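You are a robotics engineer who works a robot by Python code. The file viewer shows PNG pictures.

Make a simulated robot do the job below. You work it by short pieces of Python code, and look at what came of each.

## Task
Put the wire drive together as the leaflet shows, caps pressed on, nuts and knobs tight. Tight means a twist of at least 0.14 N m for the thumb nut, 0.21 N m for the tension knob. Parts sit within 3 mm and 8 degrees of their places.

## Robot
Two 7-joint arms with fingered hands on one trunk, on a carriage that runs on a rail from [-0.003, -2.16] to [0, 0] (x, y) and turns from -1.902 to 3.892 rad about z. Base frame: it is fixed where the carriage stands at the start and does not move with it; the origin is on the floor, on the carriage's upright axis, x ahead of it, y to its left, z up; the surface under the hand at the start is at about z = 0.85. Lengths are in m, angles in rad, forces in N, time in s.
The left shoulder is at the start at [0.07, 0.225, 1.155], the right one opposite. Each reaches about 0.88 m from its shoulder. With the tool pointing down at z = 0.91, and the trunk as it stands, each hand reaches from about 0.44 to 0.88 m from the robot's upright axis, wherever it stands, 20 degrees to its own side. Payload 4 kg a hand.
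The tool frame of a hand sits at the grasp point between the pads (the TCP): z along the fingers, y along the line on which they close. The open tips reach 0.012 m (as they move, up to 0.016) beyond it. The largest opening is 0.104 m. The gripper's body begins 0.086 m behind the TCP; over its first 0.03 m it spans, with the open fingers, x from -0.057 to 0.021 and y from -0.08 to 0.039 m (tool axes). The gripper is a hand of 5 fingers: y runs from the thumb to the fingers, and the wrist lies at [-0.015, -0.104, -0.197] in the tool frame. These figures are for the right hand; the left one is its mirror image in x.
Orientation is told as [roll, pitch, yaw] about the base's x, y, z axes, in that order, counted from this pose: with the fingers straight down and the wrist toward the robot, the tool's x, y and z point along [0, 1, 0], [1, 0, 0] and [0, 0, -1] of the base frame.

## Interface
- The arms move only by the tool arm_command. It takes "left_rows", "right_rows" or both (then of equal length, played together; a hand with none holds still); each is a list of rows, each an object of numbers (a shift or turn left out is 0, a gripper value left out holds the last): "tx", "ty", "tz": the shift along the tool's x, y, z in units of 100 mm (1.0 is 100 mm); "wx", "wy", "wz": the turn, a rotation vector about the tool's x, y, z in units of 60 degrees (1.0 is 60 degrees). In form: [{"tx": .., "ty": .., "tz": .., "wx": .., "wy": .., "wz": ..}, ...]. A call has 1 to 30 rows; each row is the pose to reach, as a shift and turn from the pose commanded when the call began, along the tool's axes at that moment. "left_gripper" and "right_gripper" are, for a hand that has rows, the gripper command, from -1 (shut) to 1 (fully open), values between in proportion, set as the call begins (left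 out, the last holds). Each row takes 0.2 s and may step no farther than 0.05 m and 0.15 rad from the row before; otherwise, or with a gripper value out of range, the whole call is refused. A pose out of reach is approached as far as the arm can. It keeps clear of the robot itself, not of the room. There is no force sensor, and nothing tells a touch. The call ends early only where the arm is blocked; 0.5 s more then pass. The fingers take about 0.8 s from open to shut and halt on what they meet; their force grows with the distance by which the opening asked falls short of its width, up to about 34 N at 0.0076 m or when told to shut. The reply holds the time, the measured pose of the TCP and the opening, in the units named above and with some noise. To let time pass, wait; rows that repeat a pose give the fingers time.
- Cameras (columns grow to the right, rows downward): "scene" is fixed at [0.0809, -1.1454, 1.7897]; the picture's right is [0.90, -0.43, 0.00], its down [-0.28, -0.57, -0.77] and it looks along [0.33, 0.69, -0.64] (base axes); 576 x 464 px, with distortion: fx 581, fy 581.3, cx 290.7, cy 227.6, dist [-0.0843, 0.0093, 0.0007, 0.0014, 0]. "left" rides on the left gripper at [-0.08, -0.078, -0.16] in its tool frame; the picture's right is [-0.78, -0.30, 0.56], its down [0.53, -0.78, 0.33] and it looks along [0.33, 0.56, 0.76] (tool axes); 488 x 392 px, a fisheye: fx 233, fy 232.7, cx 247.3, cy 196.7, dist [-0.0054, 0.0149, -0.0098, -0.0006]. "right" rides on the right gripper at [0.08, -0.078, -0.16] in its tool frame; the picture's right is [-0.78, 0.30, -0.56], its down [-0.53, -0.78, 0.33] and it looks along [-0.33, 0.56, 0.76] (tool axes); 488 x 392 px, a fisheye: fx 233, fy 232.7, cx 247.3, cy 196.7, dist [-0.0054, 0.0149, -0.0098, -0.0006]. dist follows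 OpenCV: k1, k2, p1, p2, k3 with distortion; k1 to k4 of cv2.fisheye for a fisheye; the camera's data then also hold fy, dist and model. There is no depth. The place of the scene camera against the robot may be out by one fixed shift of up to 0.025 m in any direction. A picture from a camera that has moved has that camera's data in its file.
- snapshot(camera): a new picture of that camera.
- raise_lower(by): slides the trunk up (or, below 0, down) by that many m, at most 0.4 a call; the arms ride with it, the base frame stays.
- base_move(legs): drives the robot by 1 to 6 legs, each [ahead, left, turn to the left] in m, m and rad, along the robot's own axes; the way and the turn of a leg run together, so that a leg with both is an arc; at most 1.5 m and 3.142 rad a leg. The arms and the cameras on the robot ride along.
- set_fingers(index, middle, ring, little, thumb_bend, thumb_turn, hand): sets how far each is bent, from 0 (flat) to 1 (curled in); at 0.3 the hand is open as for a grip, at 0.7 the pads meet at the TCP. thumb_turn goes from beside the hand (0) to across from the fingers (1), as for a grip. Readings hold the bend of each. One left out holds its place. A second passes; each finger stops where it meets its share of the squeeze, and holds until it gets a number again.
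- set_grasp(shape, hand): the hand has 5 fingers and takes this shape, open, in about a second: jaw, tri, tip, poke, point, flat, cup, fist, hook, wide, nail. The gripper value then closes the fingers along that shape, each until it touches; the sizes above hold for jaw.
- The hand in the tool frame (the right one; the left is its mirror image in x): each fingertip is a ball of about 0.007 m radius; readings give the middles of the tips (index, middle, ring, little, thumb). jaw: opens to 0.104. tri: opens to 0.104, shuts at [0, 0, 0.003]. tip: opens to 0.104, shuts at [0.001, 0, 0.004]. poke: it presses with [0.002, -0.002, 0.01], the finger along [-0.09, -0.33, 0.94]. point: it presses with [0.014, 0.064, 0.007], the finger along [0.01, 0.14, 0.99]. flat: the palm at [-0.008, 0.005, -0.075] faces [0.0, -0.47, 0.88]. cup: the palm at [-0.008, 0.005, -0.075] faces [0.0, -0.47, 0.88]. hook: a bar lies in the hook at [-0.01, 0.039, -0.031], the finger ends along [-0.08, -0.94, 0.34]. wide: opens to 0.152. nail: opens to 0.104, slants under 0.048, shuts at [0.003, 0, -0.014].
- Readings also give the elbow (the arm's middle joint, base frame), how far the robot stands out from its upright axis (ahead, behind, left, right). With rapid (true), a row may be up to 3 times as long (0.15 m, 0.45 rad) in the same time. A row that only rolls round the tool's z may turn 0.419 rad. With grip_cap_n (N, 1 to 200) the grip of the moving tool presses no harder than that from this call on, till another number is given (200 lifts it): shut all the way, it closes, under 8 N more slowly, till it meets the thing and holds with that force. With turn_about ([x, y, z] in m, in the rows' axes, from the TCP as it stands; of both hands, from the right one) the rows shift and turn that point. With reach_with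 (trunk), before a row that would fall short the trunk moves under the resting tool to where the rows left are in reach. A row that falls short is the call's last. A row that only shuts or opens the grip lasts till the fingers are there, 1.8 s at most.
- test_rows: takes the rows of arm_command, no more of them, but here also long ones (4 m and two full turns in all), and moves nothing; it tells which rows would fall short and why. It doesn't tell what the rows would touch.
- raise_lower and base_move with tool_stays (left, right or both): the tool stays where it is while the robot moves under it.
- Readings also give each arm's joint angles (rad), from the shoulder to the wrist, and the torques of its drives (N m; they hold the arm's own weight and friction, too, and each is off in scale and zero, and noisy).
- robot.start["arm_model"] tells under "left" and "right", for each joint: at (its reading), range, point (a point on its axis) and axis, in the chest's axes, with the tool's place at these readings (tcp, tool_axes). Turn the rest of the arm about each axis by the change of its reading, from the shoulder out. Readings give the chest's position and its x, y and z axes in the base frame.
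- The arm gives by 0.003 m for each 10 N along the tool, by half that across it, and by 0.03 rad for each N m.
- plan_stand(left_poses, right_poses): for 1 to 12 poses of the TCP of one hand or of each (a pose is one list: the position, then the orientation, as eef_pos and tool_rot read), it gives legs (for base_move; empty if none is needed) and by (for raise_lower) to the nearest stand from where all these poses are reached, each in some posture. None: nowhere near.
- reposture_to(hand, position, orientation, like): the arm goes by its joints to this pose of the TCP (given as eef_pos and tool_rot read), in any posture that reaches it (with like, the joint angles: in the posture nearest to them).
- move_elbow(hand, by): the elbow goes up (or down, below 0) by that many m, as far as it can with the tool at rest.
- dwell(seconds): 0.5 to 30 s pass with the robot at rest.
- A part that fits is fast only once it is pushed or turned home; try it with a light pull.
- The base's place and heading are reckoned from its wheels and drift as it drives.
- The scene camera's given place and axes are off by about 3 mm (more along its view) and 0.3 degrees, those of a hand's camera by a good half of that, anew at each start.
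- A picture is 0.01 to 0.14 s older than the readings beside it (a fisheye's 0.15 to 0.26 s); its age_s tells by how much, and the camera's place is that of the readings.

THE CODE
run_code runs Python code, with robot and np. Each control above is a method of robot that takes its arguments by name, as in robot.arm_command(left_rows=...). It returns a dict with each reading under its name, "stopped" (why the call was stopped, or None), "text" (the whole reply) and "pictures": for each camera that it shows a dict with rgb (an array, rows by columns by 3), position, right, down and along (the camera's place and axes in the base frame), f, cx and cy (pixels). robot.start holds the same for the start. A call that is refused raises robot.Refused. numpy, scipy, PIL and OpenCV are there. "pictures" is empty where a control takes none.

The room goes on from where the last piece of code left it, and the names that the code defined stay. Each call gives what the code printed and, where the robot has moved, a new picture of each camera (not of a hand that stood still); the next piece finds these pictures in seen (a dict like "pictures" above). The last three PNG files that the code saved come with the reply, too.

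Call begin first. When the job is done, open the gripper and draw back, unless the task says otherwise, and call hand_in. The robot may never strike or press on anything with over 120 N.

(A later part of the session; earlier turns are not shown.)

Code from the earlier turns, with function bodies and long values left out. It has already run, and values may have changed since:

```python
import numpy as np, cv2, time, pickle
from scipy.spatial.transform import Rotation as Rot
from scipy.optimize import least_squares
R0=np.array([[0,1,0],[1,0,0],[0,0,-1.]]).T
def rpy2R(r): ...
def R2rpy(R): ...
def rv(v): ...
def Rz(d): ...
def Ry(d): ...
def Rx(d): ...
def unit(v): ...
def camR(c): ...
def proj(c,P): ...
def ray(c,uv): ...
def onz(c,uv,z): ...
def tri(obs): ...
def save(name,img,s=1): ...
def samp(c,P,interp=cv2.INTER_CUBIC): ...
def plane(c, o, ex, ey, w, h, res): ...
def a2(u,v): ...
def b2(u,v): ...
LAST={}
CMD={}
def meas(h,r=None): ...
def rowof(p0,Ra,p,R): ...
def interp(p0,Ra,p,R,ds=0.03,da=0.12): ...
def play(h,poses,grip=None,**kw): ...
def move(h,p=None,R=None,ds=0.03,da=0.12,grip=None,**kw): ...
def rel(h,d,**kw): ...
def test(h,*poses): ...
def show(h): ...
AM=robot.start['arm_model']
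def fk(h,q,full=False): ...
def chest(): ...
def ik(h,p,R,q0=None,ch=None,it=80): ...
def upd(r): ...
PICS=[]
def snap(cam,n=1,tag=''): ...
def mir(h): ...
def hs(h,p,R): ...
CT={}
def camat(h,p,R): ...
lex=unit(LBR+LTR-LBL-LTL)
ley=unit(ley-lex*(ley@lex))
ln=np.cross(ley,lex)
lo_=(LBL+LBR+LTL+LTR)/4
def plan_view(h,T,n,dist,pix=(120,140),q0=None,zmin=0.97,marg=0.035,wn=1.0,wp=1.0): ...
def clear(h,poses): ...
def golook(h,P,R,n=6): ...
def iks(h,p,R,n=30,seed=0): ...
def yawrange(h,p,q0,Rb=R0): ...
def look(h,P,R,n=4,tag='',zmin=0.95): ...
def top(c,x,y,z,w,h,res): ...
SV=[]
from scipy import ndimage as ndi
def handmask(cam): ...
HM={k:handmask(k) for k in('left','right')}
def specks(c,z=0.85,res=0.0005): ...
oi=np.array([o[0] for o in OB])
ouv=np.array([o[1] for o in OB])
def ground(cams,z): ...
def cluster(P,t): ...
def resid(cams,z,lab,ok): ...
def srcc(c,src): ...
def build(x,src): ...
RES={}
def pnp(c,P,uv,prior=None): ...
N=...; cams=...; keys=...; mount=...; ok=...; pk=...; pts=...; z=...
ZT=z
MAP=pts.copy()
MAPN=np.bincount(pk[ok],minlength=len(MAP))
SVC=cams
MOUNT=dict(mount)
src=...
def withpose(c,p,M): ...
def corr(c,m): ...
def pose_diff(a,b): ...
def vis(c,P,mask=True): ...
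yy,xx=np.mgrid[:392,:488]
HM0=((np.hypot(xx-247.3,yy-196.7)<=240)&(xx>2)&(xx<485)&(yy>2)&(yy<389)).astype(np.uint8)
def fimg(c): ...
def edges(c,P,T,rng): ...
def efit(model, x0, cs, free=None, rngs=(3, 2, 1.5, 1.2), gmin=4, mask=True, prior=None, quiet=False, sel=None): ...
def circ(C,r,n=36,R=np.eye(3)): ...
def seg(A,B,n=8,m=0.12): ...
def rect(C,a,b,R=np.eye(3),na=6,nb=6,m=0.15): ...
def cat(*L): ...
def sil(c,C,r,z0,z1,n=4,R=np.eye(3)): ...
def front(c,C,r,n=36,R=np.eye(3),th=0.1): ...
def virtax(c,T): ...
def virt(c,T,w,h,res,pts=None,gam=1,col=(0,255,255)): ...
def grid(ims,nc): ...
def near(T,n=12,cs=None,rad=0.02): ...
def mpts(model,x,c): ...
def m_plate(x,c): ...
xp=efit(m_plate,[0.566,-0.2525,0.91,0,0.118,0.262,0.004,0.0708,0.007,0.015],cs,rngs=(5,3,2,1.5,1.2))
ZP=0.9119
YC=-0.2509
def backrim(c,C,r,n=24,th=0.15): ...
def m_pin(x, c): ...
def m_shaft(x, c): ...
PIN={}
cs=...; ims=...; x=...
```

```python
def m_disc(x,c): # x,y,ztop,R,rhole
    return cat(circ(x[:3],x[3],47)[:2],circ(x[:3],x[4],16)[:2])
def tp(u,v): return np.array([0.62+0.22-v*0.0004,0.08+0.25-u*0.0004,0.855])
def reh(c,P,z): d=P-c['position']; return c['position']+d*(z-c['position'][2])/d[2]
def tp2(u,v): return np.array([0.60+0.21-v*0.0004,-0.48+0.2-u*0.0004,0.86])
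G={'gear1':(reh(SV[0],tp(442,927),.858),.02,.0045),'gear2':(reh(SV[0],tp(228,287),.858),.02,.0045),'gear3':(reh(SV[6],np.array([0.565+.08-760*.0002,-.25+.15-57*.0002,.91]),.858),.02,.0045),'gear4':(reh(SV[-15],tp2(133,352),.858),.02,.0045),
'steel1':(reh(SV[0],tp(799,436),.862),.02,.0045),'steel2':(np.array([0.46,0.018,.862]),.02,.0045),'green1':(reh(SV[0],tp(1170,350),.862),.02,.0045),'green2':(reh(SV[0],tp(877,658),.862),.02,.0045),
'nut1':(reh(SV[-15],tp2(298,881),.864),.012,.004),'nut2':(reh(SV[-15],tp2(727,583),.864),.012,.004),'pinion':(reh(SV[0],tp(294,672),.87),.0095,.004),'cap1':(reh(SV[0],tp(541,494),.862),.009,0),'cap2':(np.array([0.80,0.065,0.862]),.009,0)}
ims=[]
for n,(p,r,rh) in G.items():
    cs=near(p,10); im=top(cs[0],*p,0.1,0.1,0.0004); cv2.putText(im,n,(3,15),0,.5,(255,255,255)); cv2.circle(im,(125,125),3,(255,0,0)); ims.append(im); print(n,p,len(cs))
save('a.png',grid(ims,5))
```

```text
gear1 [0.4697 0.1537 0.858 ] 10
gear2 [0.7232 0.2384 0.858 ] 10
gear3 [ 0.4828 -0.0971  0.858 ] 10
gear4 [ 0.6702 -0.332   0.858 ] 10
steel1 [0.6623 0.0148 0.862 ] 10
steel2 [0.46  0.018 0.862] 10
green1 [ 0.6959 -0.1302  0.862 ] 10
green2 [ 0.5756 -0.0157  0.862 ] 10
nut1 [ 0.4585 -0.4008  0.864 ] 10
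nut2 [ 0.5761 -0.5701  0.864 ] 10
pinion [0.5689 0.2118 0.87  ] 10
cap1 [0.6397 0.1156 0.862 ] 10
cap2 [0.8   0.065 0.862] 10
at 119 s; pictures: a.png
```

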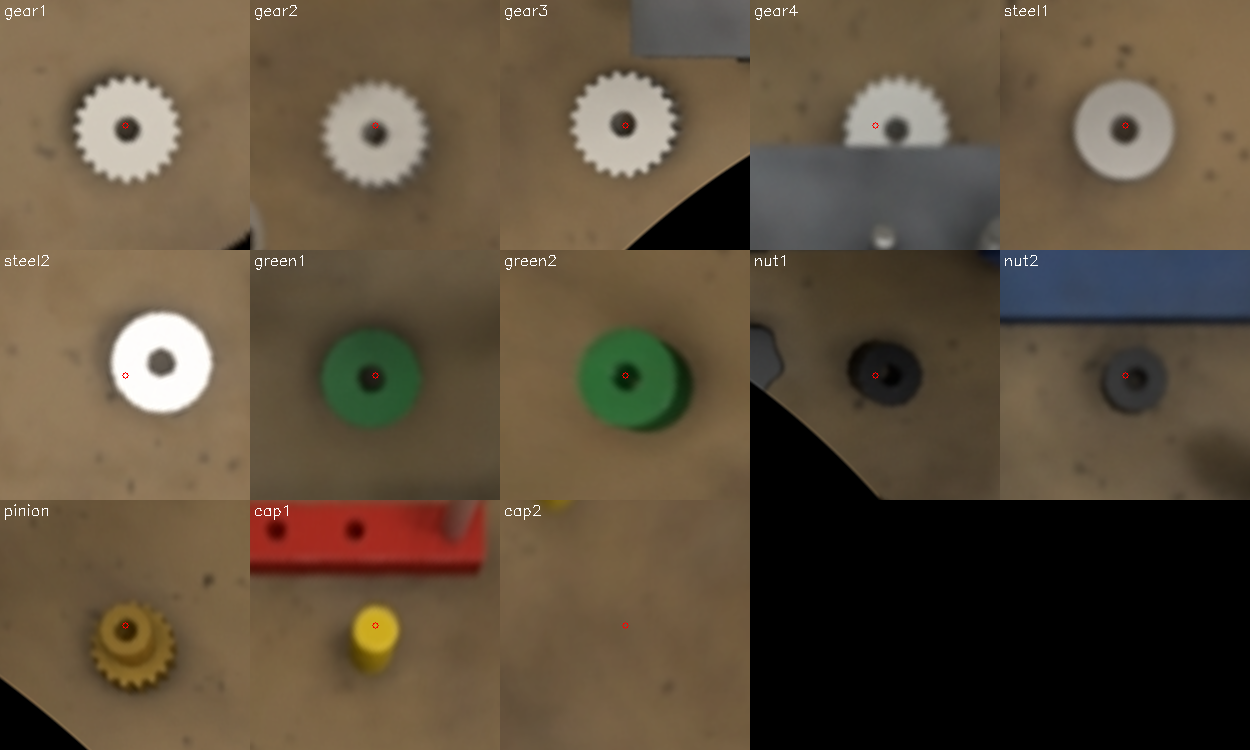

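```python
def occl_plate(c,P):
    # True where P is NOT hidden by the plate
    t=(ZP-c['position'][2])/(P[:,2]-c['position'][2]); Q=c['position']+(P-c['position'])*t[:,None]
    t2=(ZP-.01-c['position'][2])/(P[:,2]-c['position'][2]); Q2=c['position']+(P-c['position'])*t2[:,None]
    ins=lambda Q:(np.abs(Q[:,0]-0.5662)<0.062)&(np.abs(Q[:,1]-YC)<0.133)
    return (P[:,2]>ZP-0.002)|~(ins(Q)|ins(Q2))
def m_cyl(x,c): # x,y,ztop,R,rhole
    L=[circ(x[:3],x[3],47)[:2],front(c,[x[0],x[1],ZT],x[3],23,th=0.3)]
    if x[4]>0: L.append(circ(x[:3],x[4],16)[:2])
    return cat(*L)
off={'gear1':(-1.5,-1),'gear2':(-3,0),'gear3':(.5,.5),'gear4':(-1.5,-8),'steel1':(-2,0),'steel2':(5,-14),'green1':(-1.5,1.5),'green2':(-.5,0),'nut1':(0,-5),'nut2':(-1,-4),'pinion':(-2,0),'cap1':(-1,0),'cap2':(56,27)}
PART={}; ims=[]
for n,(p,r,rh) in G.items():
    p=p+np.r_[off[n],0]*1e-3; cs=[c for c in near(p,30) if occl_plate(c,p[None])[0]][:10]; print(n,end='')
    m=m_disc if n=='pinion' or n.startswith('gear') else m_cyl
    PART[n]=x=efit(m,np.r_[p,r,rh],cs,[0,1,2,3,4] if rh else [0,1,2,3],rngs=(6,4,3,2,1.5,1.2),sel=occl_plate)
    lo_c=sorted(cs,key=lambda c:unit(c['position']-p)[2])
    for c in(cs[0],lo_c[0]):
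        im=virt(c,x[:3],0.055,0.055,0.00025,mpts(m,x,c),gam=.7); cv2.putText(im,n,(3,15),0,.5,(255,255,255)); ims.append(im)
save('a.png',grid(ims,6))
```

```text
gear1  fit [0.4682 0.1531 0.8599 0.0199 0.0047] n 630 views 10 mad 0.14
gear2  fit [0.7188 0.2378 0.8601 0.02   0.0045] n 630 views 10 mad 0.13
gear3  fit [ 0.4832 -0.0974  0.86    0.0199  0.0047] n 619 views 10 mad 0.22
gear4  fit [ 0.6667 -0.3403  0.8601  0.02    0.0046] n 529 views 10 mad 0.20
steel1  fit [0.6605 0.015  0.8617 0.0197 0.0053] n 682 views 10 mad 0.10
steel2  fit [0.465  0.0033 0.8618 0.0198 0.0054] n 678 views 10 mad 0.11
green1  fit [ 0.6946 -0.1287  0.8611  0.0196  0.005 ] n 682 views 10 mad 0.14
green2  fit [ 0.5748 -0.0162  0.8615  0.0195  0.0052] n 671 views 10 mad 0.16
nut1  fit [ 0.4583 -0.4072  0.8635  0.0126  0.0044] n 647 views 10 mad 0.16
nut2  fit [ 0.5748 -0.5753  0.8627  0.0126  0.004 ] n 669 views 10 mad 0.21
pinion  fit [0.5658 0.2111 0.8715 0.0043 0.0043] n 620 views 10 mad 0.11
cap1  fit [0.6368 0.1154 0.8631 0.0088 0.    ] n 516 views 10 mad 0.09
cap2  fit [0.8636 0.0916 0.8627 0.009  0.    ] n 550 views 10 mad 0.14
at 119 s; pictures: a.png
```

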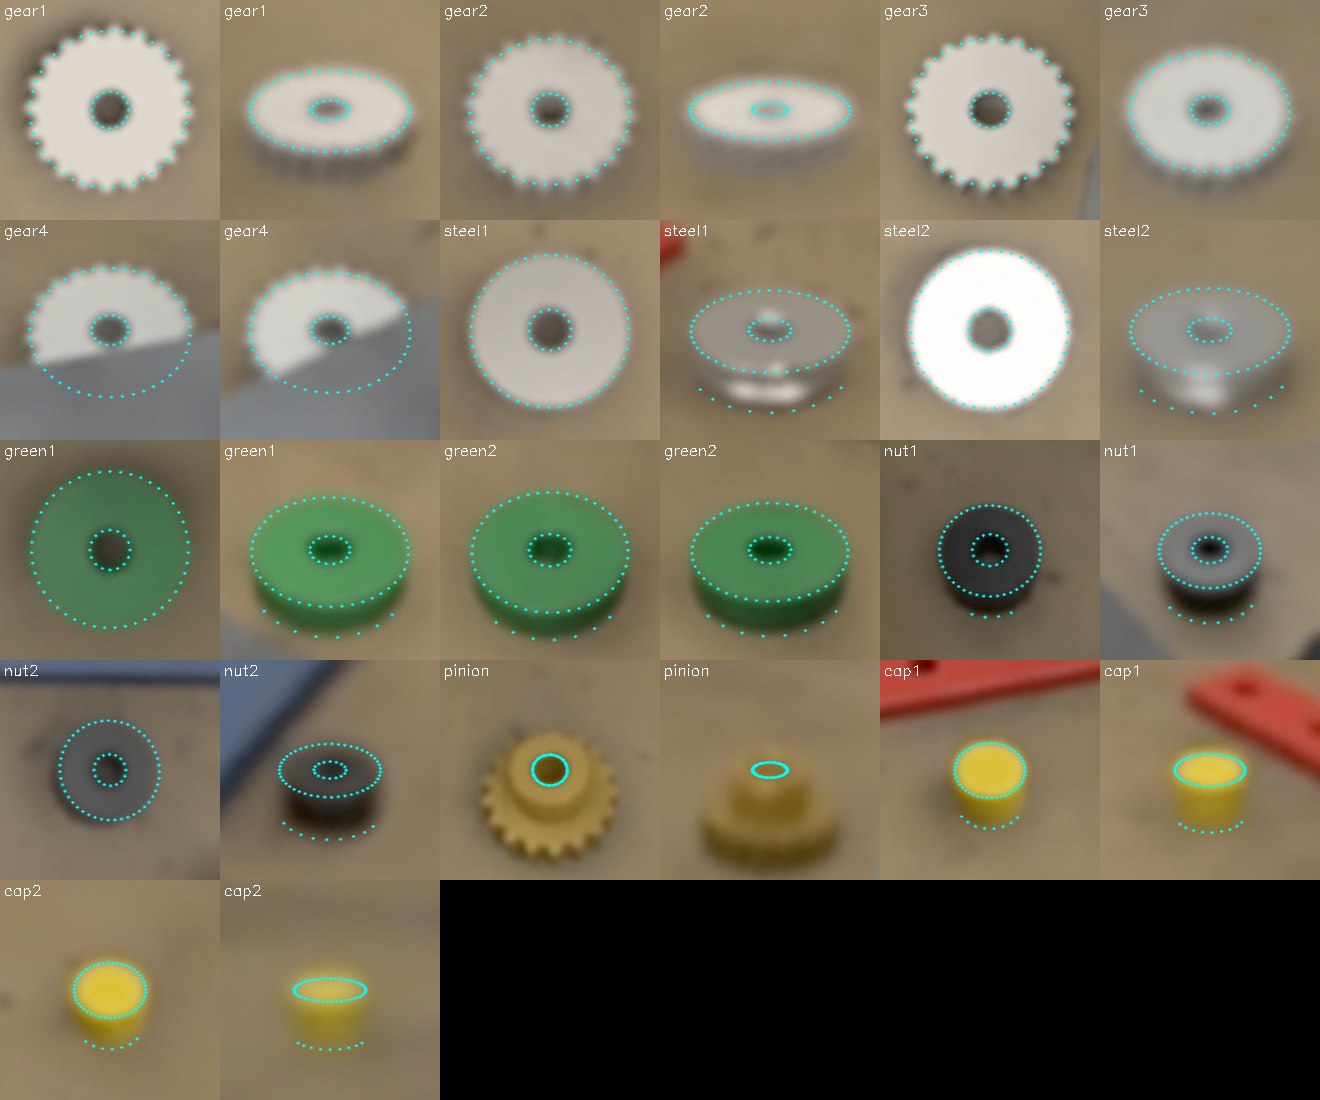

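```python
def m_lever(x,c): # pivot hole x,y,ztop, yaw(dir to pin), Lpin_end, Lstud_end, W, dstud, dpin, rh, rpin, hpin
    R=rv([0,0,x[3]]); C=x[:3]; pin=C+R@[x[8],0,0]
    return cat(rect(C+R@[(x[4]-x[5])/2,0,0],x[4]+x[5],x[6],R,14,5,0.1),circ(C,x[9],12)[:2],circ(C+R@[-x[7],0,0],x[9],12)[:2],circ(pin+[0,0,x[11]],x[10]*.75,12)[:2],sil(c,pin,x[10],0.002,x[11]-.002,5))
p=reh(SV[0],tp(519,386),.858); ims=[]
x0=np.r_[p+[-.0025,0,0],-np.pi/2,.052,.045,.024,.032,.04,.004,.004,.028]
cs=near(p,10); PART['lever1']=x=efit(m_lever,x0,cs,rngs=(6,4,3,2,1.5,1.2,1.2))
lo_c=sorted(cs,key=lambda c:unit(c['position']-p)[2])
ims+=[virt(c,x[:3],0.125,0.075,0.00025,mpts(m_lever,x,c),gam=.7) for c in(cs[0],lo_c[0],lo_c[1])]
p=reh(SV[0],tp(355,13),.858); p2=reh(SV[0],tp(288,57),.858)
x0=x.copy(); x0[:3]=p+[-.004,0,0]; x0[3]=np.arctan2(*(p-p2)[1::-1])
cs=near(p,10); PART['lever2']=x=efit(m_lever,x0,cs,[0,1,2,3],rngs=(6,4,3,2,1.5,1.2,1.2))
lo_c=sorted(cs,key=lambda c:unit(c['position']-p)[2])
ims+=[virt(c,x[:3],0.125,0.075,0.00025,mpts(m_lever,x,c),gam=.7) for c in(cs[0],lo_c[0],lo_c[1])]
save('a.png',grid(ims,3))
ims=[]
for n,p in dict(knob1=[0.463,-0.348,.87],knob2=[0.478,-0.64,.87],blue=[0.503,-0.458,.875],black=[0.528,-0.638,.875],orange=[0.768,-0.44,.875]).items():
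    p=np.array(p); cs=near(p,14); lo_c=sorted(cs,key=lambda c:unit(c['position']-p)[2])
    for c in(lo_c[-1],lo_c[-3],lo_c[len(lo_c)//2],lo_c[2],lo_c[1],lo_c[0]):
        im=virt(c,p,0.06,0.07,0.00025,gam=.6); cv2.putText(im,f"{n} {c['id']}",(3,15),0,.5,(255,255,255)); ims.append(im)
save('b.png',grid(ims,6))
```

```text
fit [ 0.6813  0.1231  0.8575 -1.5754  0.0532  0.0449  0.0238  0.032   0.0401  0.0038  0.0053  0.0279] n 796 views 10 mad 0.15
  fit [ 0.8283  0.1887  0.8569 -0.9814  0.0532  0.0449  0.0238  0.032   0.0401  0.0038  0.0053  0.0279] n 798 views 10 mad 0.19
at 119 s; pictures: a.png, b.png
```

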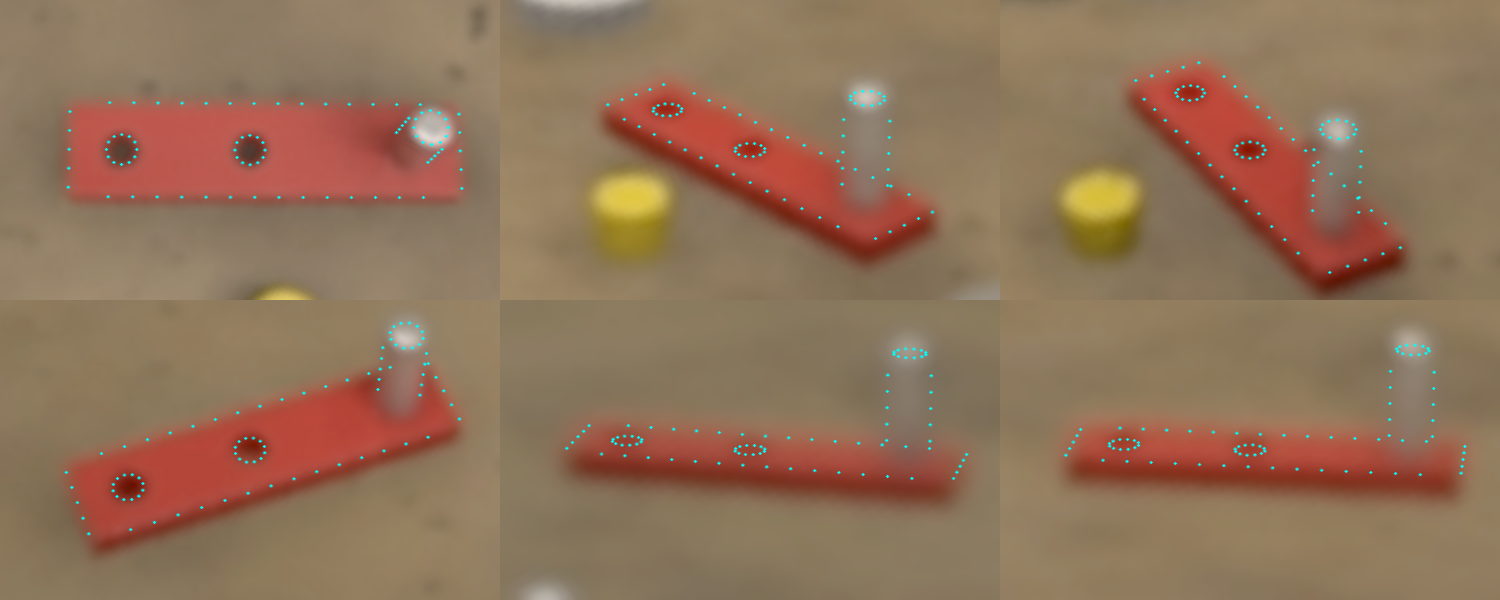

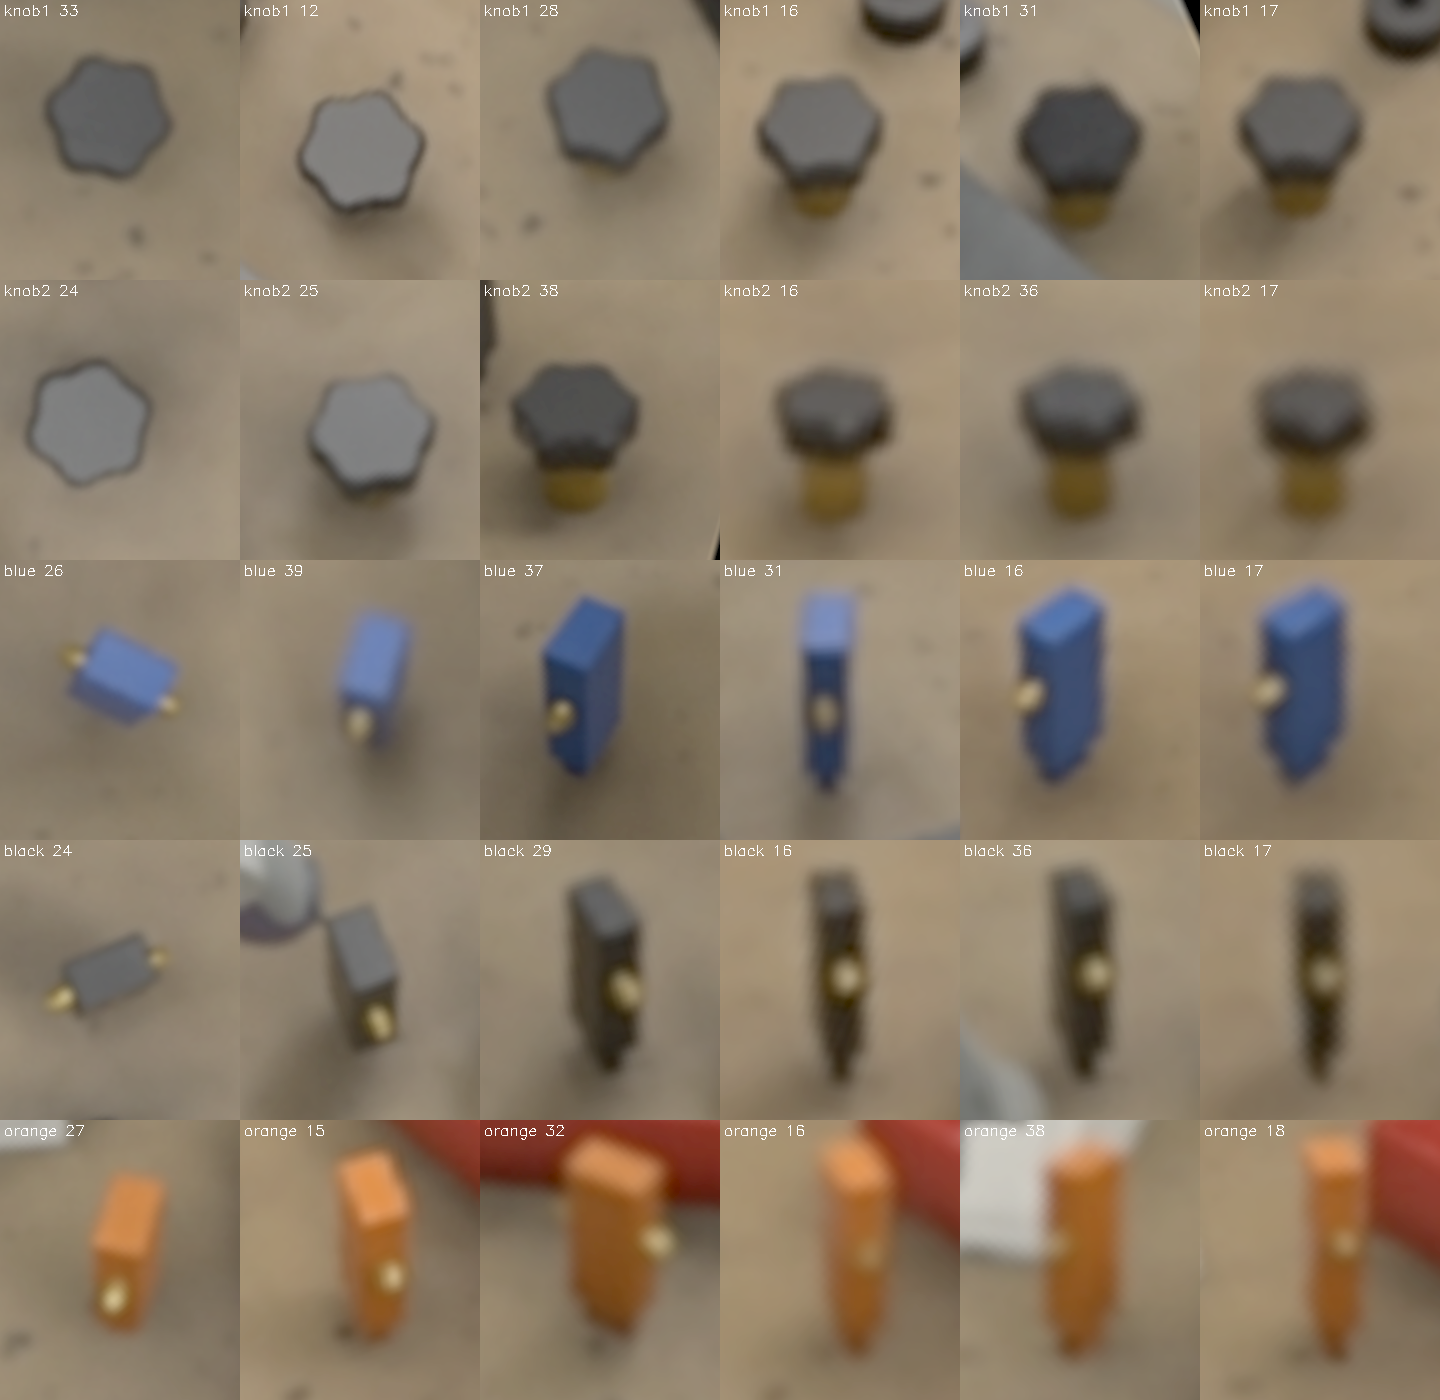

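```python
def box(c,C,a,b,z0,z1,R,n=5,m=0.2):
    # visible edges of a box; C reference point, z along R[:,2]
    C=np.array(C); ex,ey,ez=R.T; cp=R.T@(c['position']-C); L=[]
    fv={(0,1):cp[0]>a/2,(0,-1):cp[0]<-a/2,(1,1):cp[1]>b/2,(1,-1):cp[1]<-b/2,(2,1):cp[2]>z1,(2,-1):cp[2]<z0}
    ext=[(-a/2,a/2),(-b/2,b/2),(z0,z1)]
    for k in range(3):
        i,j=[t for t in range(3) if t!=k]
        for si in(-1,1):
            for sj in(-1,1):
                A=np.zeros(3); A[i]=ext[i][si>0]; A[j]=ext[j][sj>0]; B=A.copy(); A[k],B[k]=ext[k]
                nn=max(2,int(n*abs(ext[k][1]-ext[k][0])/0.02)); nn=[4,3,8][k] if n==5 else n[k]
                P,T=seg(C+R@A,C+R@B,nn,m); L.append((P,T,np.full(nn,fv[i,si] or fv[j,sj])))
    return cat(*L)
def m_guide(x,c): # x,y,ztop,yaw,a,b,h
    return box(c,x[:3],x[4],x[5],-x[6],0,rv([0,0,x[3]]))
def star(C,r0,r1,ph,n=48,R=np.eye(3)):
    a=np.arange(n)*2*np.pi/n; f=lambda a:np.c_[np.cos(a+ph),np.sin(a+ph),0*a]*(r0+r1*np.cos(6*a))[:,None]
    T=f(a+1e-3)-f(a); T/=np.linalg.norm(T,axis=1)[:,None]; return np.array(C)+f(a)@R.T,T@R.T,np.c_[np.cos(a+ph),np.sin(a+ph),0*a]@R.T
def m_knob(x,c): # x,y,ztop,phase,r0,r1,hhead,rb
    P,T,u=star(x[:3],x[4],x[5],x[3]); d=c['position']-P; s=(u*d).sum(1)/np.linalg.norm(d,axis=1)
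    Pb,Tb,vb=front(c,[x[0],x[1],ZT],x[7],16,th=0.4); el=unit(c['position']-x[:3])[2]
    return cat((P,T,s<-0.03),(P-[0,0,x[6]],T,s>0.03),(Pb,Tb,vb&(el<0.8)))
ims=[]
byid={c['id']:c for c in SVC}
def pv(cid,p,u,v,z):
    c=byid[cid]; ex,ey,d=virtax(c,p); return reh(c,np.array(p)+ex*(u-120)*.00025+ey*(v-140)*.00025,z)
for n,p,yaw in[('blue',pv(26,[0.503,-0.458,.875],128,668,.9)*0+pv(26,[0.503,-0.458,.875],128,108,.9),62),('black',pv(24,[0.528,-0.638,.875],112,132,.9),-66),('orange',pv(27,[0.768,-0.44,.875],130,96,.9),-15)]:
    cs=near(p-[0,0,.02],10); print(n,end='')
    PART[n]=x=efit(m_guide,np.r_[p,np.radians(yaw),.02,.012,.042],cs,[0,1,2,3],rngs=(6,4,3,2),quiet=True)
    PART[n]=x=efit(m_guide,x,cs,rngs=(2,1.5,1.2))
    lo_c=sorted(cs,key=lambda c:unit(c['position']-p)[2])
    ims+=[virt(c,x[:3]-[0,0,.025],0.06,0.07,0.00025,mpts(m_guide,x,c),gam=.6) for c in(lo_c[-1],lo_c[4],lo_c[0])]
for n,p,ph in[('knob1',pv(33,[0.463,-0.348,.87],108,117,.88),-95),('knob2',pv(24,[0.478,-0.64,.87],90,143,.88),-78)]:
    cs=near(p,12); print(n,end='')
    x=efit(m_knob,np.r_[p,np.radians(ph),.0148,.001,.01,.008],cs,[0,1,2,3],rngs=(6,4,3,2),quiet=True)
    PART[n]=x=efit(m_knob,x,cs,rngs=(2,1.5,1.2))
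    lo_c=sorted(cs,key=lambda c:unit(c['position']-p)[2])
    ims+=[virt(c,x[:3]-[0,0,.015],0.06,0.07,0.00025,mpts(m_knob,x,c),gam=.6) for c in(lo_c[-1],lo_c[4],lo_c[0])]
save('a.png',grid(ims,6))
```

```text
blue  fit [ 0.5068 -0.4566  0.9034  1.0981  0.019   0.0113  0.0428] n 403 views 10 mad 0.15
black  fit [ 0.5273 -0.6342  0.9033 -1.2168  0.0196  0.011   0.0421] n 407 views 10 mad 0.20
orange  fit [ 0.7646 -0.4415  0.9037 -0.4336  0.0201  0.0117  0.0423] n 399 views 10 mad 0.21
knob1  fit [ 0.467  -0.3443  0.8807 -1.7617  0.0148  0.0009  0.0067  0.0086] n 551 views 12 mad 0.18
knob2  fit [ 0.478  -0.6322  0.8805 -1.2452  0.0151  0.0009  0.0077  0.0089] n 432 views 9 mad 0.19
at 119 s; pictures: a.png
```

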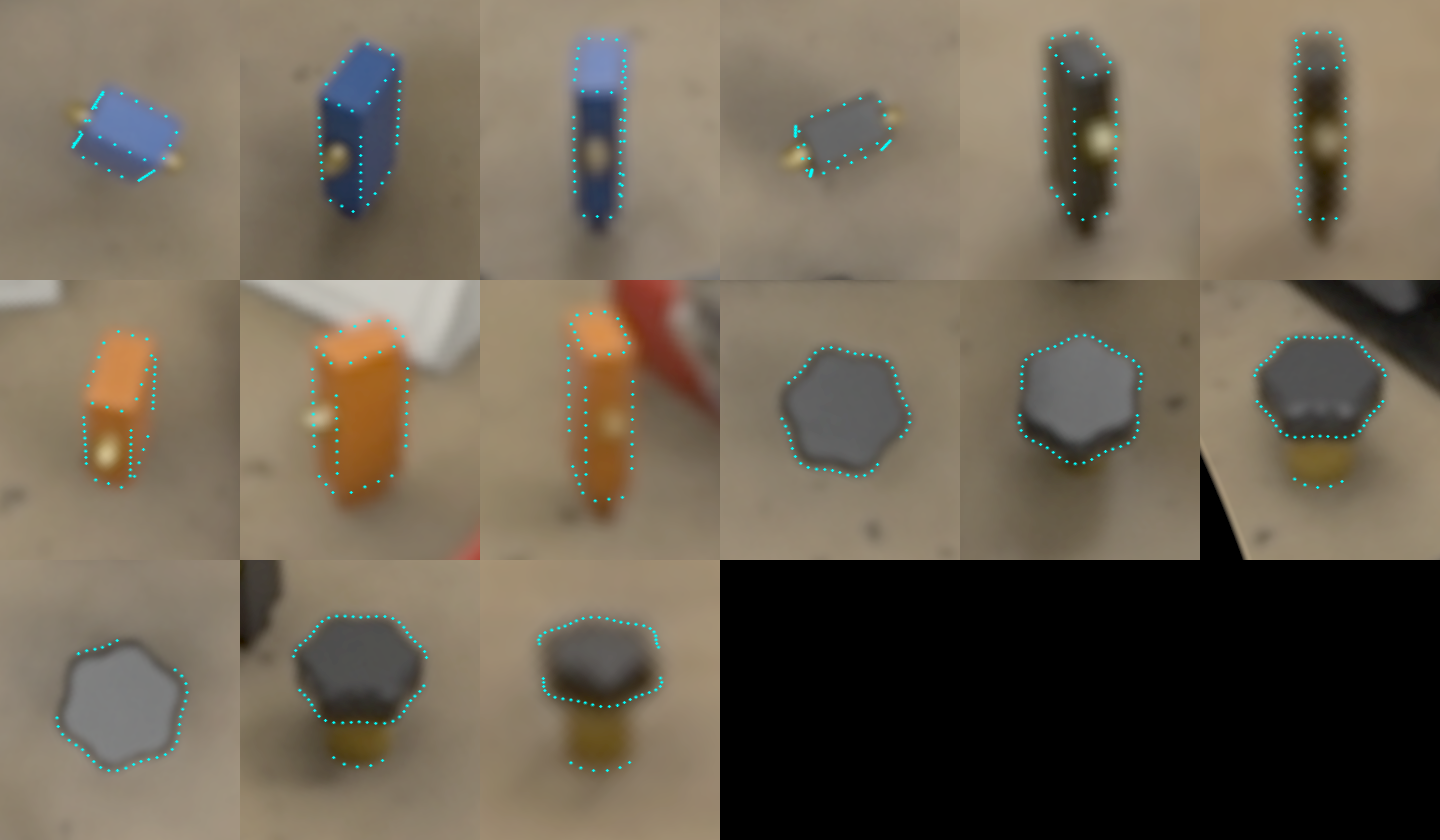

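```python
src=r'''
def speckat(c,Ps,rad=0.003,res=0.0005):
    n=int(rad/res)+16; a=np.arange(-n,n+1)*res; g0=np.stack(list(np.meshgrid(a,a,indexing='ij'))+[np.zeros((2*n+1,2*n+1))],-1)
    out=[]
    for k,p in Ps:
        uv=proj(c,g0+p).astype(np.float32); im=cv2.remap(fimg(c),uv[...,0],uv[...,1],cv2.INTER_CUBIC)
        b=cv2.GaussianBlur(im,(0,0),2)[n-9:n+10,n-9:n+10]
        if not((b[...,0]>b[...,1]*1.03)&(b[...,0]<b[...,1]*1.45)&(b[...,2]<b[...,1]*0.9)&(b[...,2]>b[...,1]*0.5)&(b[...,1]>25)).all(): continue
        g=np.log(im.mean(-1).clip(5)); dog=cv2.GaussianBlur(g,(0,0),7)-cv2.GaussianBlur(g,(0,0),3)
        s=dog[16:-16,16:-16]; i,j=np.unravel_index(s.argmax(),s.shape)
        if s[i,j]<0.018 or i in(0,len(s)-1) or j in(0,len(s)-1): continue
        w=s[i-1:i+2,j-1:j+2]; gx=(w[2,1]-w[0,1])/2; gy=(w[1,2]-w[1,0])/2
        H=np.array([[w[2,1]+w[0,1]-2*w[1,1],(w[2,2]+w[0,0]-w[0,2]-w[2,0])/4],[0,w[1,2]+w[1,0]-2*w[1,1]]]);H[1,0]=H[0,1]
        e=np.linalg.eigvalsh(-H)
        if e[0]<e[1]*0.25: continue
        o=-np.linalg.solve(H,[gx,gy]); out.append((k,proj(c,p+[a[i+16]+o[0]*res,a[j+16]+o[1]*res,0])))
    return out
def srcc(c,src):
    if src=='cam': return c
    h=c['cam']; p,R=meas(h,c['rd']) if src=='meas' else c['cmd'][h]
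    k=camat(h,p,R); return withpose(c,k['position'],camR(k))
def loc(c,quiet=False):
    h=c['cam']; a=corr(c,MOUNT[h,'cam']); b=corr(srcc(c,'meas'),MOUNT[h,'meas']); d=pose_diff(a,b)/2
    c0=withpose(a,a['position']+d[:3],rv(d[3:])@camR(a)); c1=c0; n=0; e=np.zeros(1)
    for rad in(0.004,0.002):
        dd=MAP-c1['position']; D=np.linalg.norm(dd,axis=1)
        v=vis(c1,MAP)&(D<0.5)&(-dd[:,2]/D>0.3)&occl_plate(c1,MAP)&(MAPN>=4)
        ob=speckat(c1,[(k,MAP[k]) for k in np.where(v)[0]],rad); n=len(ob)
        if n<3: break
        P=MAP[[o[0] for o in ob]]; uv=np.array([o[1] for o in ob]); m=np.zeros(6); w=np.ones((n,1))
        for sc in(3,1,.5,.3,.2):
            m=least_squares(lambda m:np.r_[((proj(corr(c0,m),P)-uv)*w).ravel()/0.12,m[:3]/0.0006,m[3:]/0.0012],m,x_scale=1e-3,max_nfev=5).x
            e=np.linalg.norm(proj(corr(c0,m),P)-uv,axis=1); w=(1/(1+(e/sc)**2))[:,None]**.5
        c1=corr(c0,m)
    c1['nin']=int((e<0.35).sum()) if n>=3 else 0
    if not quiet: print(f"  loc {h} #{c['id']} specks {c1['nin']}/{n} med {np.median(e):.2f} shift",(pose_diff(c0,c1)[:3]*1e3).round(1))
    return c1
MT={}
for h in('left','right'):
    m=(MOUNT[h,'meas']+MOUNT[h,'cmd'])/2; t,M,_=CT[h]; MT[h]=(t+M@m[:3],M@rv(m[3:]))
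def tcp_of(c):
    t,M=MT[c['cam']]; R=camR(c)@M.T; return c['position']-R@t,R
def toolcam(c):
    # the same picture with its camera given in the tool frame
    t,M=MT[c['cam']]; return withpose(c,t,M)
def see(h,n=4,tag='',quiet=False):
    c=loc(snap(h,n,tag),quiet); PICS[c['id']]=c; return c
def perr(c):
    p,R=tcp_of(c); pc,Rc=c['cmd'][c['cam']]; return np.r_[(p-pc)*1e3,np.degrees(Rot.from_matrix(R@Rc.T).as_rotvec())]
def tips(h): return np.array(LAST[h+'_fingertips'])
def grip(h,g,n=4,**kw): return play(h,[CMD[h]]*n,g,**kw)
def shape(h,s): return upd(robot.set_grasp(shape=s,hand=h))
def wait(t=0.5): return upd(robot.dwell(seconds=t))
'''
open('lib4.py','w').write(src); exec(src)
print(MT)
# left slip: average over survey views after the slip
Ts=[]
for c in SVC[9:19]:
    p,R=tcp_of(c); pc,Rc=c['cmd']['left']; Q=R@Rc.T; pn,Rn=CMD['left']; Ts.append(np.r_[Q@(pn-pc)+p,Rot.from_matrix(Q).as_rotvec()])
Ts=np.array(Ts); Q=rv(Ts[:,3:].mean(0))
pn=np.mean([Q@(CMD['left'][0]-c['cmd']['left'][0])+tcp_of(c)[0] for c in SVC[9:19]],0)
CMD['left']=(pn,Q@CMD['left'][1]); show('left')
t=time.time(); c=see('left'); print(perr(c),time.time()-t)
TIPS={}
for s in('jaw','tri','tip','nail'):
    shape('right',s); print(s)
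    for g in(1,0.2,0,-0.2,-0.4,-0.6,-0.8):
        grip('right',g); TIPS[s,g]=tips('right'); print(g,LAST['right_gripper_width'],(tips('right')*1e3).round(1).tolist(),LAST['right_bend'])
```

```text
{'left': (array([-0.0799, -0.0778, -0.1588]), array([[-0.7763,  0.5334,  0.3358],
       [-0.296 , -0.7788,  0.553 ],
       [ 0.5565,  0.3299,  0.7625]])), 'right': (array([ 0.0773, -0.0782, -0.1578]), array([[-0.7744, -0.5365, -0.3355],
       [ 0.2963, -0.7759,  0.5569],
       [-0.5591,  0.3319,  0.7598]]))}
left pos [0.6147 0.2244 1.12  ] rpy [-0.1  0.1 -1.7] err mm [ 1.3 -0.3  0.5] deg [ 0.02  0.08 -0.02] w 0.1036 q [ 1.65  1.16 -1.23  1.42  1.4  -1.36  0.21]
  loc left #40 specks 51/52 med 0.09 shift [-0.7  0.3 -0.1]
[ 0.1625  0.1165  0.2908 -0.0593  0.101   0.0001] 5.332942724227905
jaw
1 0.1037 [[5.9, 57.9, 3.7], [-11.0, 59.3, 4.0], [-28.3, 59.5, -0.4], [-42.5, 58.1, -18.5], [-0.2, -58.8, 1.5]] [0.3, 0.3, 0.3, 0.3, 0.3, 0.97]
0.2 0.0632 [[5.6, 37.7, 4.3], [-11.2, 37.6, 4.0], [-27.0, 38.9, -0.1], [-41.6, 41.2, -13.2], [-0.4, -39.4, 3.4]] [0.46, 0.46, 0.46, 0.46, 0.45, 0.99]
0 0.0522 [[6.0, 33.0, 3.9], [-10.8, 33.1, 4.5], [-27.2, 33.6, 0.6], [-41.7, 35.0, -12.3], [0.8, -33.9, 2.4]] [0.5, 0.5, 0.5, 0.5, 0.5, 1.0]
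-0.2 0.0414 [[6.3, 28.0, 4.6], [-10.9, 28.3, 3.1], [-27.2, 27.8, -0.4], [-42.4, 30.8, -13.0], [0.0, -27.8, 3.5]] [0.54, 0.55, 0.54, 0.54, 0.54, 1.0]
-0.4 0.0314 [[6.8, 21.6, 3.2], [-11.3, 23.7, 4.6], [-27.2, 24.3, 0.4], [-41.6, 26.5, -12.0], [0.3, -22.9, 3.0]] [0.59, 0.58, 0.58, 0.58, 0.59, 1.0]
-0.6 0.0203 [[6.3, 17.4, 3.7], [-11.1, 16.7, 4.0], [-26.7, 18.2, 0.1], [-43.0, 20.4, -12.1], [0.2, -18.1, 3.4]] [0.62, 0.62, 0.62, 0.62, 0.62, 1.0]
-0.8 0.0117 [[5.3, 12.4, 4.2], [-11.4, 11.9, 4.0], [-27.5, 12.4, 0.1], [-43.1, 15.0, -12.2], [0.3, -13.1, 2.9]] [0.66, 0.66, 0.66, 0.66, 0.65, 1.0]
tri
1 0.0965 [[9.9, 58.1, 3.3], [-8.7, 59.1, 3.7], [-25.4, -6.8, -55.4], [-37.1, -7.6, -61.0], [0.1, -59.0, 2.2]] [0.31, 0.3, 0.95, 0.96, 0.33, 0.97]
0.2 0.0621 [[8.1, 37.8, 4.0], [-8.9, 37.8, 4.3], [-25.4, -6.8, -55.4], [-36.6, -7.5, -62.2], [-0.1, -39.9, 3.1]] [0.46, 0.46, 0.95, 0.96, 0.46, 0.99]
0 0.0507 [[9.0, 32.1, 3.9], [-9.1, 32.7, 4.2], [-25.4, -6.8, -55.4], [-35.5, -8.1, -60.6], [0.5, -33.0, 3.1]] [0.5, 0.5, 0.95, 0.96, 0.5, 1.0]
-0.2 0.041 [[8.8, 28.5, 4.6], [-9.1, 27.6, 4.2], [-25.4, -6.8, -55.4], [-36.5, -8.3, -62.1], [0.0, -28.1, 2.1]] [0.54, 0.54, 0.95, 0.96, 0.55, 1.0]
-0.4 0.032 [[8.7, 22.2, 4.0], [-8.7, 22.0, 4.1], [-25.4, -6.8, -55.4], [-36.5, -8.3, -62.1], [-0.5, -24.3, 2.8]] [0.58, 0.58, 0.95, 0.96, 0.58, 1.0]
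-0.6 0.0198 [[7.9, 17.1, 4.2], [-9.6, 16.9, 4.7], [-25.4, -6.8, -55.4], [-37.7, -7.7, -61.3], [0.7, -18.4, 2.7]] [0.62, 0.62, 0.95, 0.96, 0.62, 1.0]
-0.8 0.0086 [[8.8, 11.7, 3.9], [-8.6, 12.3, 4.3], [-24.9, -7.6, -56.5], [-36.9, -8.1, -62.7], [0.0, -12.8, 3.2]] [0.66, 0.67, 0.96, 0.97, 0.66, 1.0]
tip
1 0.0991 [[-0.1, 58.1, 2.1], [-8.2, -4.3, -45.7], [-24.9, -7.6, -56.5], [-36.9, -7.9, -62.4], [0.1, -58.4, 2.2]] [0.3, 0.93, 0.95, 0.96, 0.33, 0.98]
0.2 0.0605 [[0.3, 38.3, 4.3], [-8.7, -3.7, -47.0], [-24.9, -7.6, -56.5], [-36.4, -7.9, -61.8], [0.7, -39.2, 2.8]] [0.46, 0.93, 0.95, 0.96, 0.48, 1.0]
0 0.0515 [[-0.1, 33.6, 3.8], [-8.7, -3.7, -47.0], [-25.0, -7.3, -54.6], [-36.8, -8.2, -61.1], [0.2, -33.7, 3.4]] [0.5, 0.93, 0.95, 0.96, 0.5, 1.0]
-0.2 0.0406 [[0.4, 28.6, 4.2], [-8.7, -3.7, -47.0], [-25.0, -7.3, -54.6], [-36.0, -8.2, -61.2], [0.0, -28.5, 3.3]] [0.54, 0.93, 0.95, 0.96, 0.55, 1.0]
-0.4 0.0319 [[0.1, 22.8, 4.7], [-8.7, -3.7, -47.0], [-25.0, -7.3, -54.6], [-36.9, -8.3, -61.8], [0.6, -24.0, 3.1]] [0.58, 0.93, 0.95, 0.96, 0.58, 1.0]
-0.6 0.0225 [[0.1, 17.2, 3.7], [-8.7, -3.7, -47.0], [-24.7, -7.0, -56.9], [-36.6, -8.2, -61.8], [0.4, -18.5, 2.7]] [0.62, 0.93, 0.95, 0.96, 0.61, 1.0]
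-0.8 0.0063 [[1.5, 12.2, 4.0], [-8.7, -3.7, -47.0], [-24.7, -7.0, -56.9], [-37.0, -8.2, -61.7], [-0.1, -13.3, 2.7]] [0.65, 0.93, 0.95, 0.96, 0.67, 1.0]
nail
1 0.0989 [[-0.2, 57.9, 2.1], [-8.7, -3.7, -47.0], [-24.7, -7.0, -56.9], [-37.0, -8.2, -61.7], [-0.3, -59.9, 1.3]] [0.3, 0.93, 0.95, 0.96, 0.33, 0.97]
0.2 0.0608 [[0.0, 39.0, -3.4], [-8.7, -3.7, -47.0], [-24.9, -7.7, -54.8], [-36.6, -7.8, -62.1], [-0.2, -39.4, -3.5]] [0.49, 0.93, 0.95, 0.96, 0.38, 1.0]
0 0.052 [[0.1, 33.4, -11.6], [-8.7, -3.7, -47.0], [-24.9, -7.7, -54.8], [-36.6, -8.4, -62.4], [-0.5, -32.8, -11.5]] [0.57, 0.93, 0.95, 0.96, 0.38, 1.0]
-0.2 0.0413 [[0.5, 27.8, -14.4], [-8.7, -3.7, -47.0], [-24.9, -7.7, -54.8], [-36.2, -7.2, -61.8], [0.9, -28.9, -15.0]] [0.64, 0.93, 0.95, 0.96, 0.42, 1.0]
-0.4 0.0309 [[2.3, 22.4, -13.2], [-8.7, -3.7, -47.0], [-24.9, -7.7, -54.8], [-36.4, -8.2, -60.9], [1.9, -22.8, -15.6]] [0.7, 0.93, 0.95, 0.96, 0.5, 1.0]
-0.6 0.0207 [[2.2, 17.9, -13.7], [-8.7, -3.7, -47.0], [-24.9, -7.7, -54.8], [-35.8, -7.8, -61.8], [2.9, -18.2, -14.5]] [0.72, 0.93, 0.95, 0.96, 0.5, 1.0]
-0.8 0.0101 [[3.5, 13.7, -14.2], [-8.7, -3.7, -47.0], [-24.9, -7.7, -54.8], [-37.1, -7.6, -61.8], [2.8, -13.1, -14.9]] [0.74, 0.93, 0.95, 0.96, 0.5, 1.0]
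at 161 s; pictures: scene, right
```

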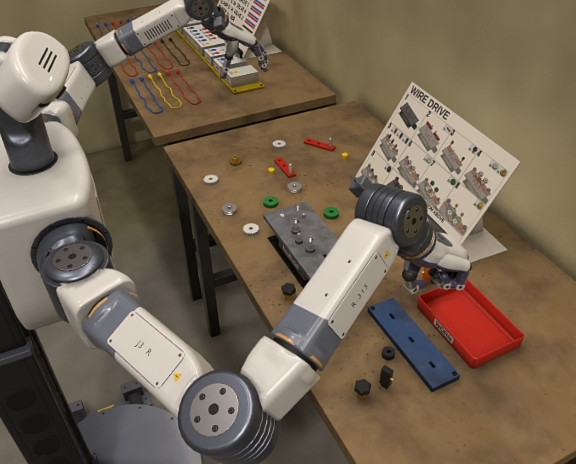

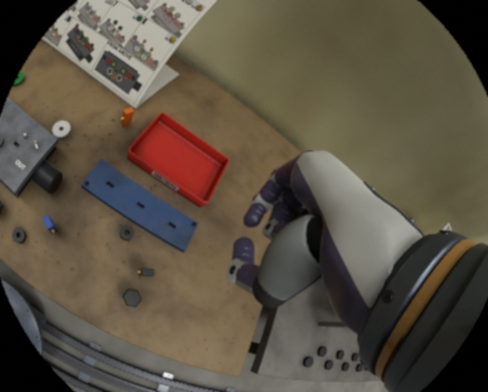

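```python
src=r'''
CT['left']=(MT['left'][0],MT['left'][1],CT['left'][2]); CT['right']=(MT['right'][0],MT['right'][1],CT['right'][2])
def srcc(c,src):
    if src=='cam': return c
    h=c['cam']; p,R=meas(h,c['rd']) if src=='meas' else c['cmd'][h]
    t,M=MT[h]; return withpose(c,p+R@t,R@M)
MOUNT['left','meas']=np.zeros(6); MOUNT['right','meas']=np.zeros(6)
def other(h): return 'left' if h=='right' else 'right'
def armsph(h,q=None,pose=None):
    c0,Rc=chest(); q=LAST[h+'_joint angles'] if q is None else q
    P,R,pts,_=fk(h,q,True); P=c0+Rc@P; R=Rc@R; pts=c0+pts@Rc.T
    s,r=hs(h,P,R); fa=np.linspace(pts[3],pts[5],6); ua=np.linspace(pts[1],pts[3],5)[1:-1]
    return np.r_[s,fa,ua],np.r_[r,[.07,.06,.055,.055,.055,.065],[.065]*3]
def leafd(s):
    a=(s-lo_)@lex; b=(s-lo_)@ley
    return np.sqrt(np.maximum(0,np.abs(a)-.21)**2+np.maximum(0,np.abs(b)-.152)**2+((s-lo_)@ln)**2)
def floorz(s):
    dx=np.maximum(0,np.abs(s[:,0]-.566)-.06); dy=np.maximum(0,np.abs(s[:,1]-YC)-.13); d=np.hypot(dx,dy)
    return np.maximum(np.where(s[:,1]<-.38,0.925,0.905),0.975-np.maximum(0,d-.02)*1.0)
def plan_obs(h,T,az,el,dist,oposes,pix=(100,170),q0=None,gap=0.04,wp=1.0,quiet=False):
    # camera of hand h looks at T from azimuth az, elevation el; oposes: poses of the other hand to keep clear of
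    c0,Rc=chest(); lo,hi=np.array(AM[h]['range']).T; T=np.array(T,float); o=other(h)
    n=Rz(az)@np.array([np.cos(np.radians(el)),0,np.sin(np.radians(el))])
    q0=np.array([1.6,.6,-1.5,1.9,.9,-1.4,1.0]) if q0 is None else q0
    so=[armsph(o,ik(o,p,R,[1.75,.5,-1.65,1.8,1.15,-1.25,1.2])[0]) for p,R in oposes]
    ro=np.concatenate([x[1] for x in so]); so=np.concatenate([x[0] for x in so])
    if h=='left': pix=(2*247.3-pix[0],pix[1])
    def parts(q):
        P,R=fk(h,q); P=c0+Rc@P; R=Rc@R; c=camat(h,P,R); d=c['position']-T; D=np.linalg.norm(d); s,r=armsph(h,q)
        g=(np.linalg.norm(s[:,None]-so[None],axis=2)-r[:,None]-ro[None]).min(1)
        return P,R,c,d,D,s,r,g
    def f(q):
        P,R,c,d,D,s,r,g=parts(q)
        return np.r_[(D-dist)*30,(d/D-n)*5,wp*(proj(c,T)-pix)/60,np.minimum(0,leafd(s)-r-.04)*300,np.minimum(0,s[:,2]-r-floorz(s))*300,np.minimum(0,g-gap)*300,(q-q0)*.2]
    s_=least_squares(f,np.clip(q0,lo+.21,hi-.21),bounds=(lo+.2,hi-.2),max_nfev=60)
    P,R,c,d,D,s,r,g=parts(s_.x)
    if not quiet: print(h,P,np.degrees(R2rpy(R)).round(),'D %.3f az %.0f el %.0f'%(D,np.degrees(np.arctan2(d[1],d[0])),np.degrees(np.arcsin(d[2]/D))),proj(c,T).round(),'gap %.3f'%g.min(),s_.x.round(2))
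    return P,R
def pathcheck(h,path,floor=True):
    so,ro=armsph(other(h)); q=np.array(LAST[h+'_joint angles']); m=np.array([9,9,9,0.])
    for p,R in path:
        q,e=ik(h,p,R,q,it=15); s,r=armsph(h,q)
        m=np.r_[np.minimum(m[:3],[(leafd(s)-r).min(),(s[:,2]-r-floorz(s)).min(),(np.linalg.norm(s[:,None]-so[None],axis=2)-r[:,None]-ro[None]).min()]),max(m[3],e)]
    return m
def play(h,poses,grip=None,**kw):
    i=0
    while i<len(poses):
        p0,Ra=CMD[h]; ch=[]
        for p,R in poses[i:i+30]:
            if ch and np.linalg.norm(Rot.from_matrix(Ra.T@R).as_rotvec())>2.6: break
            ch.append((p,R))
        a={h+'_rows':[rowof(p0,Ra,p,R) for p,R in ch]}
        if grip is not None and i==0: a[h+'_gripper']=float(grip)
        r=upd(robot.arm_command(**a,**kw))
        i+=len(ch)
        extra=[l for l in r['text'].split('\n') if l.split(':')[0] not in robot.start]
        if extra: print('NOTE',extra)
        if r.get('stopped'):
            CMD[h]=meas(h); raise RuntimeError('stopped: '+str(r['stopped']))
        CMD[h]=(np.array(ch[-1][0],float),ch[-1][1])
        p,R=meas(h); e=np.linalg.norm(p-CMD[h][0]); ea=np.degrees(np.linalg.norm(Rot.from_matrix(R@CMD[h][1].T).as_rotvec()))
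        if e>0.0035 or ea>0.9: print('  OFF',h,((p-CMD[h][0])*1e3).round(1),'deg %.1f'%ea)
    return r
def go(h,*poses,ds=0.03,da=0.11,fl=-0.001,**kw):
    path=[]; cur=CMD[h]
    for p,R in poses:
        R=cur[1] if R is None else R; path+=interp(*cur,p,R,ds,da); cur=(np.array(p,float),R)
    m=pathcheck(h,path)
    assert m[0]>0.015 and m[1]>fl and m[2]>0.01 and m[3]<0.002,('clearance leaflet,floor,arm,ik',m)
    t=test(h,*[(np.array(p,float),CMD[h][1] if R is None else R) for p,R in poses]) if all(R is not None for p,R in poses) else 'every row is in reach'
    assert 'every row is in reach' in t,t
    return play(h,path,**kw)
'''
open('lib5.py','w').write(src); exec(src)
shape('right','tri'); grip('right',-0.2)
WP=(np.array([0.57,-0.30,1.0]),R0)
go('right',WP)
OP=plan_obs('left',WP[0]+[0,0,0.01],90,10,0.15,[WP])
go('left',([0.58,0.1,1.1],OP[1]),OP); wait()
cl=see('left',6); cr=see('right',6); print(perr(cl),perr(cr))
def tipsW(c,rd=None):
    p,R=tcp_of(c); return p+np.array(c['rd'][c['cam']+'_fingertips'])@R.T
ims=[virt(cl,WP[0]+[0,0,.025],0.14,0.12,0.0002,tipsW(cr),gam=.7),virt(cr,WP[0]+[0,0,.025],0.14,0.12,0.0002,tipsW(cr),gam=.7)]
shape('right','nail'); grip('right',-0.2); cl=see('left',6); cr=see('right',6)
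ims+=[virt(cl,WP[0]+[0,0,.025],0.14,0.12,0.0002,tipsW(cr),gam=.7),virt(cr,WP[0]+[0,0,.025],0.14,0.12,0.0002,tipsW(cr),gam=.7)]
save('a.png',grid(ims,2))
```

```text
NOTE ["right joints allow a turn about the tool's z of: [2.443, -1.745]"]
NOTE ["right joints allow a turn about the tool's z of: [2.269, -3.665]"]
left [ 0.6874 -0.1186  0.9942] [  4. -20. -29.] D 0.195 az 102 el 32 [471.  73.] gap 0.044 [ 1.42  0.72 -1.41  1.66  0.89 -0.79  0.62]
NOTE ["left joints allow a turn about the tool's z of: [2.793, -2.967]"]
  loc left #41 specks 56/59 med 0.09 shift [ 0.7 -0.  -0.5]
  loc right #42 specks 74/78 med 0.10 shift [-0.   0.8  0.7]
[ 0.336   0.0793 -0.2222  0.1859 -0.0625  0.1656] [-0.3831 -0.5182  0.1053  0.1098  0.015   0.116 ]
NOTE ["right joints allow a turn about the tool's z of: [2.269, -3.665]"]
  loc left #43 specks 57/59 med 0.08 shift [ 0.5  0.  -0.5]
  loc right #44 specks 74/81 med 0.11 shift [-0.2  1.   0.8]
at 174 s; pictures: scene, right, left, a.png
```

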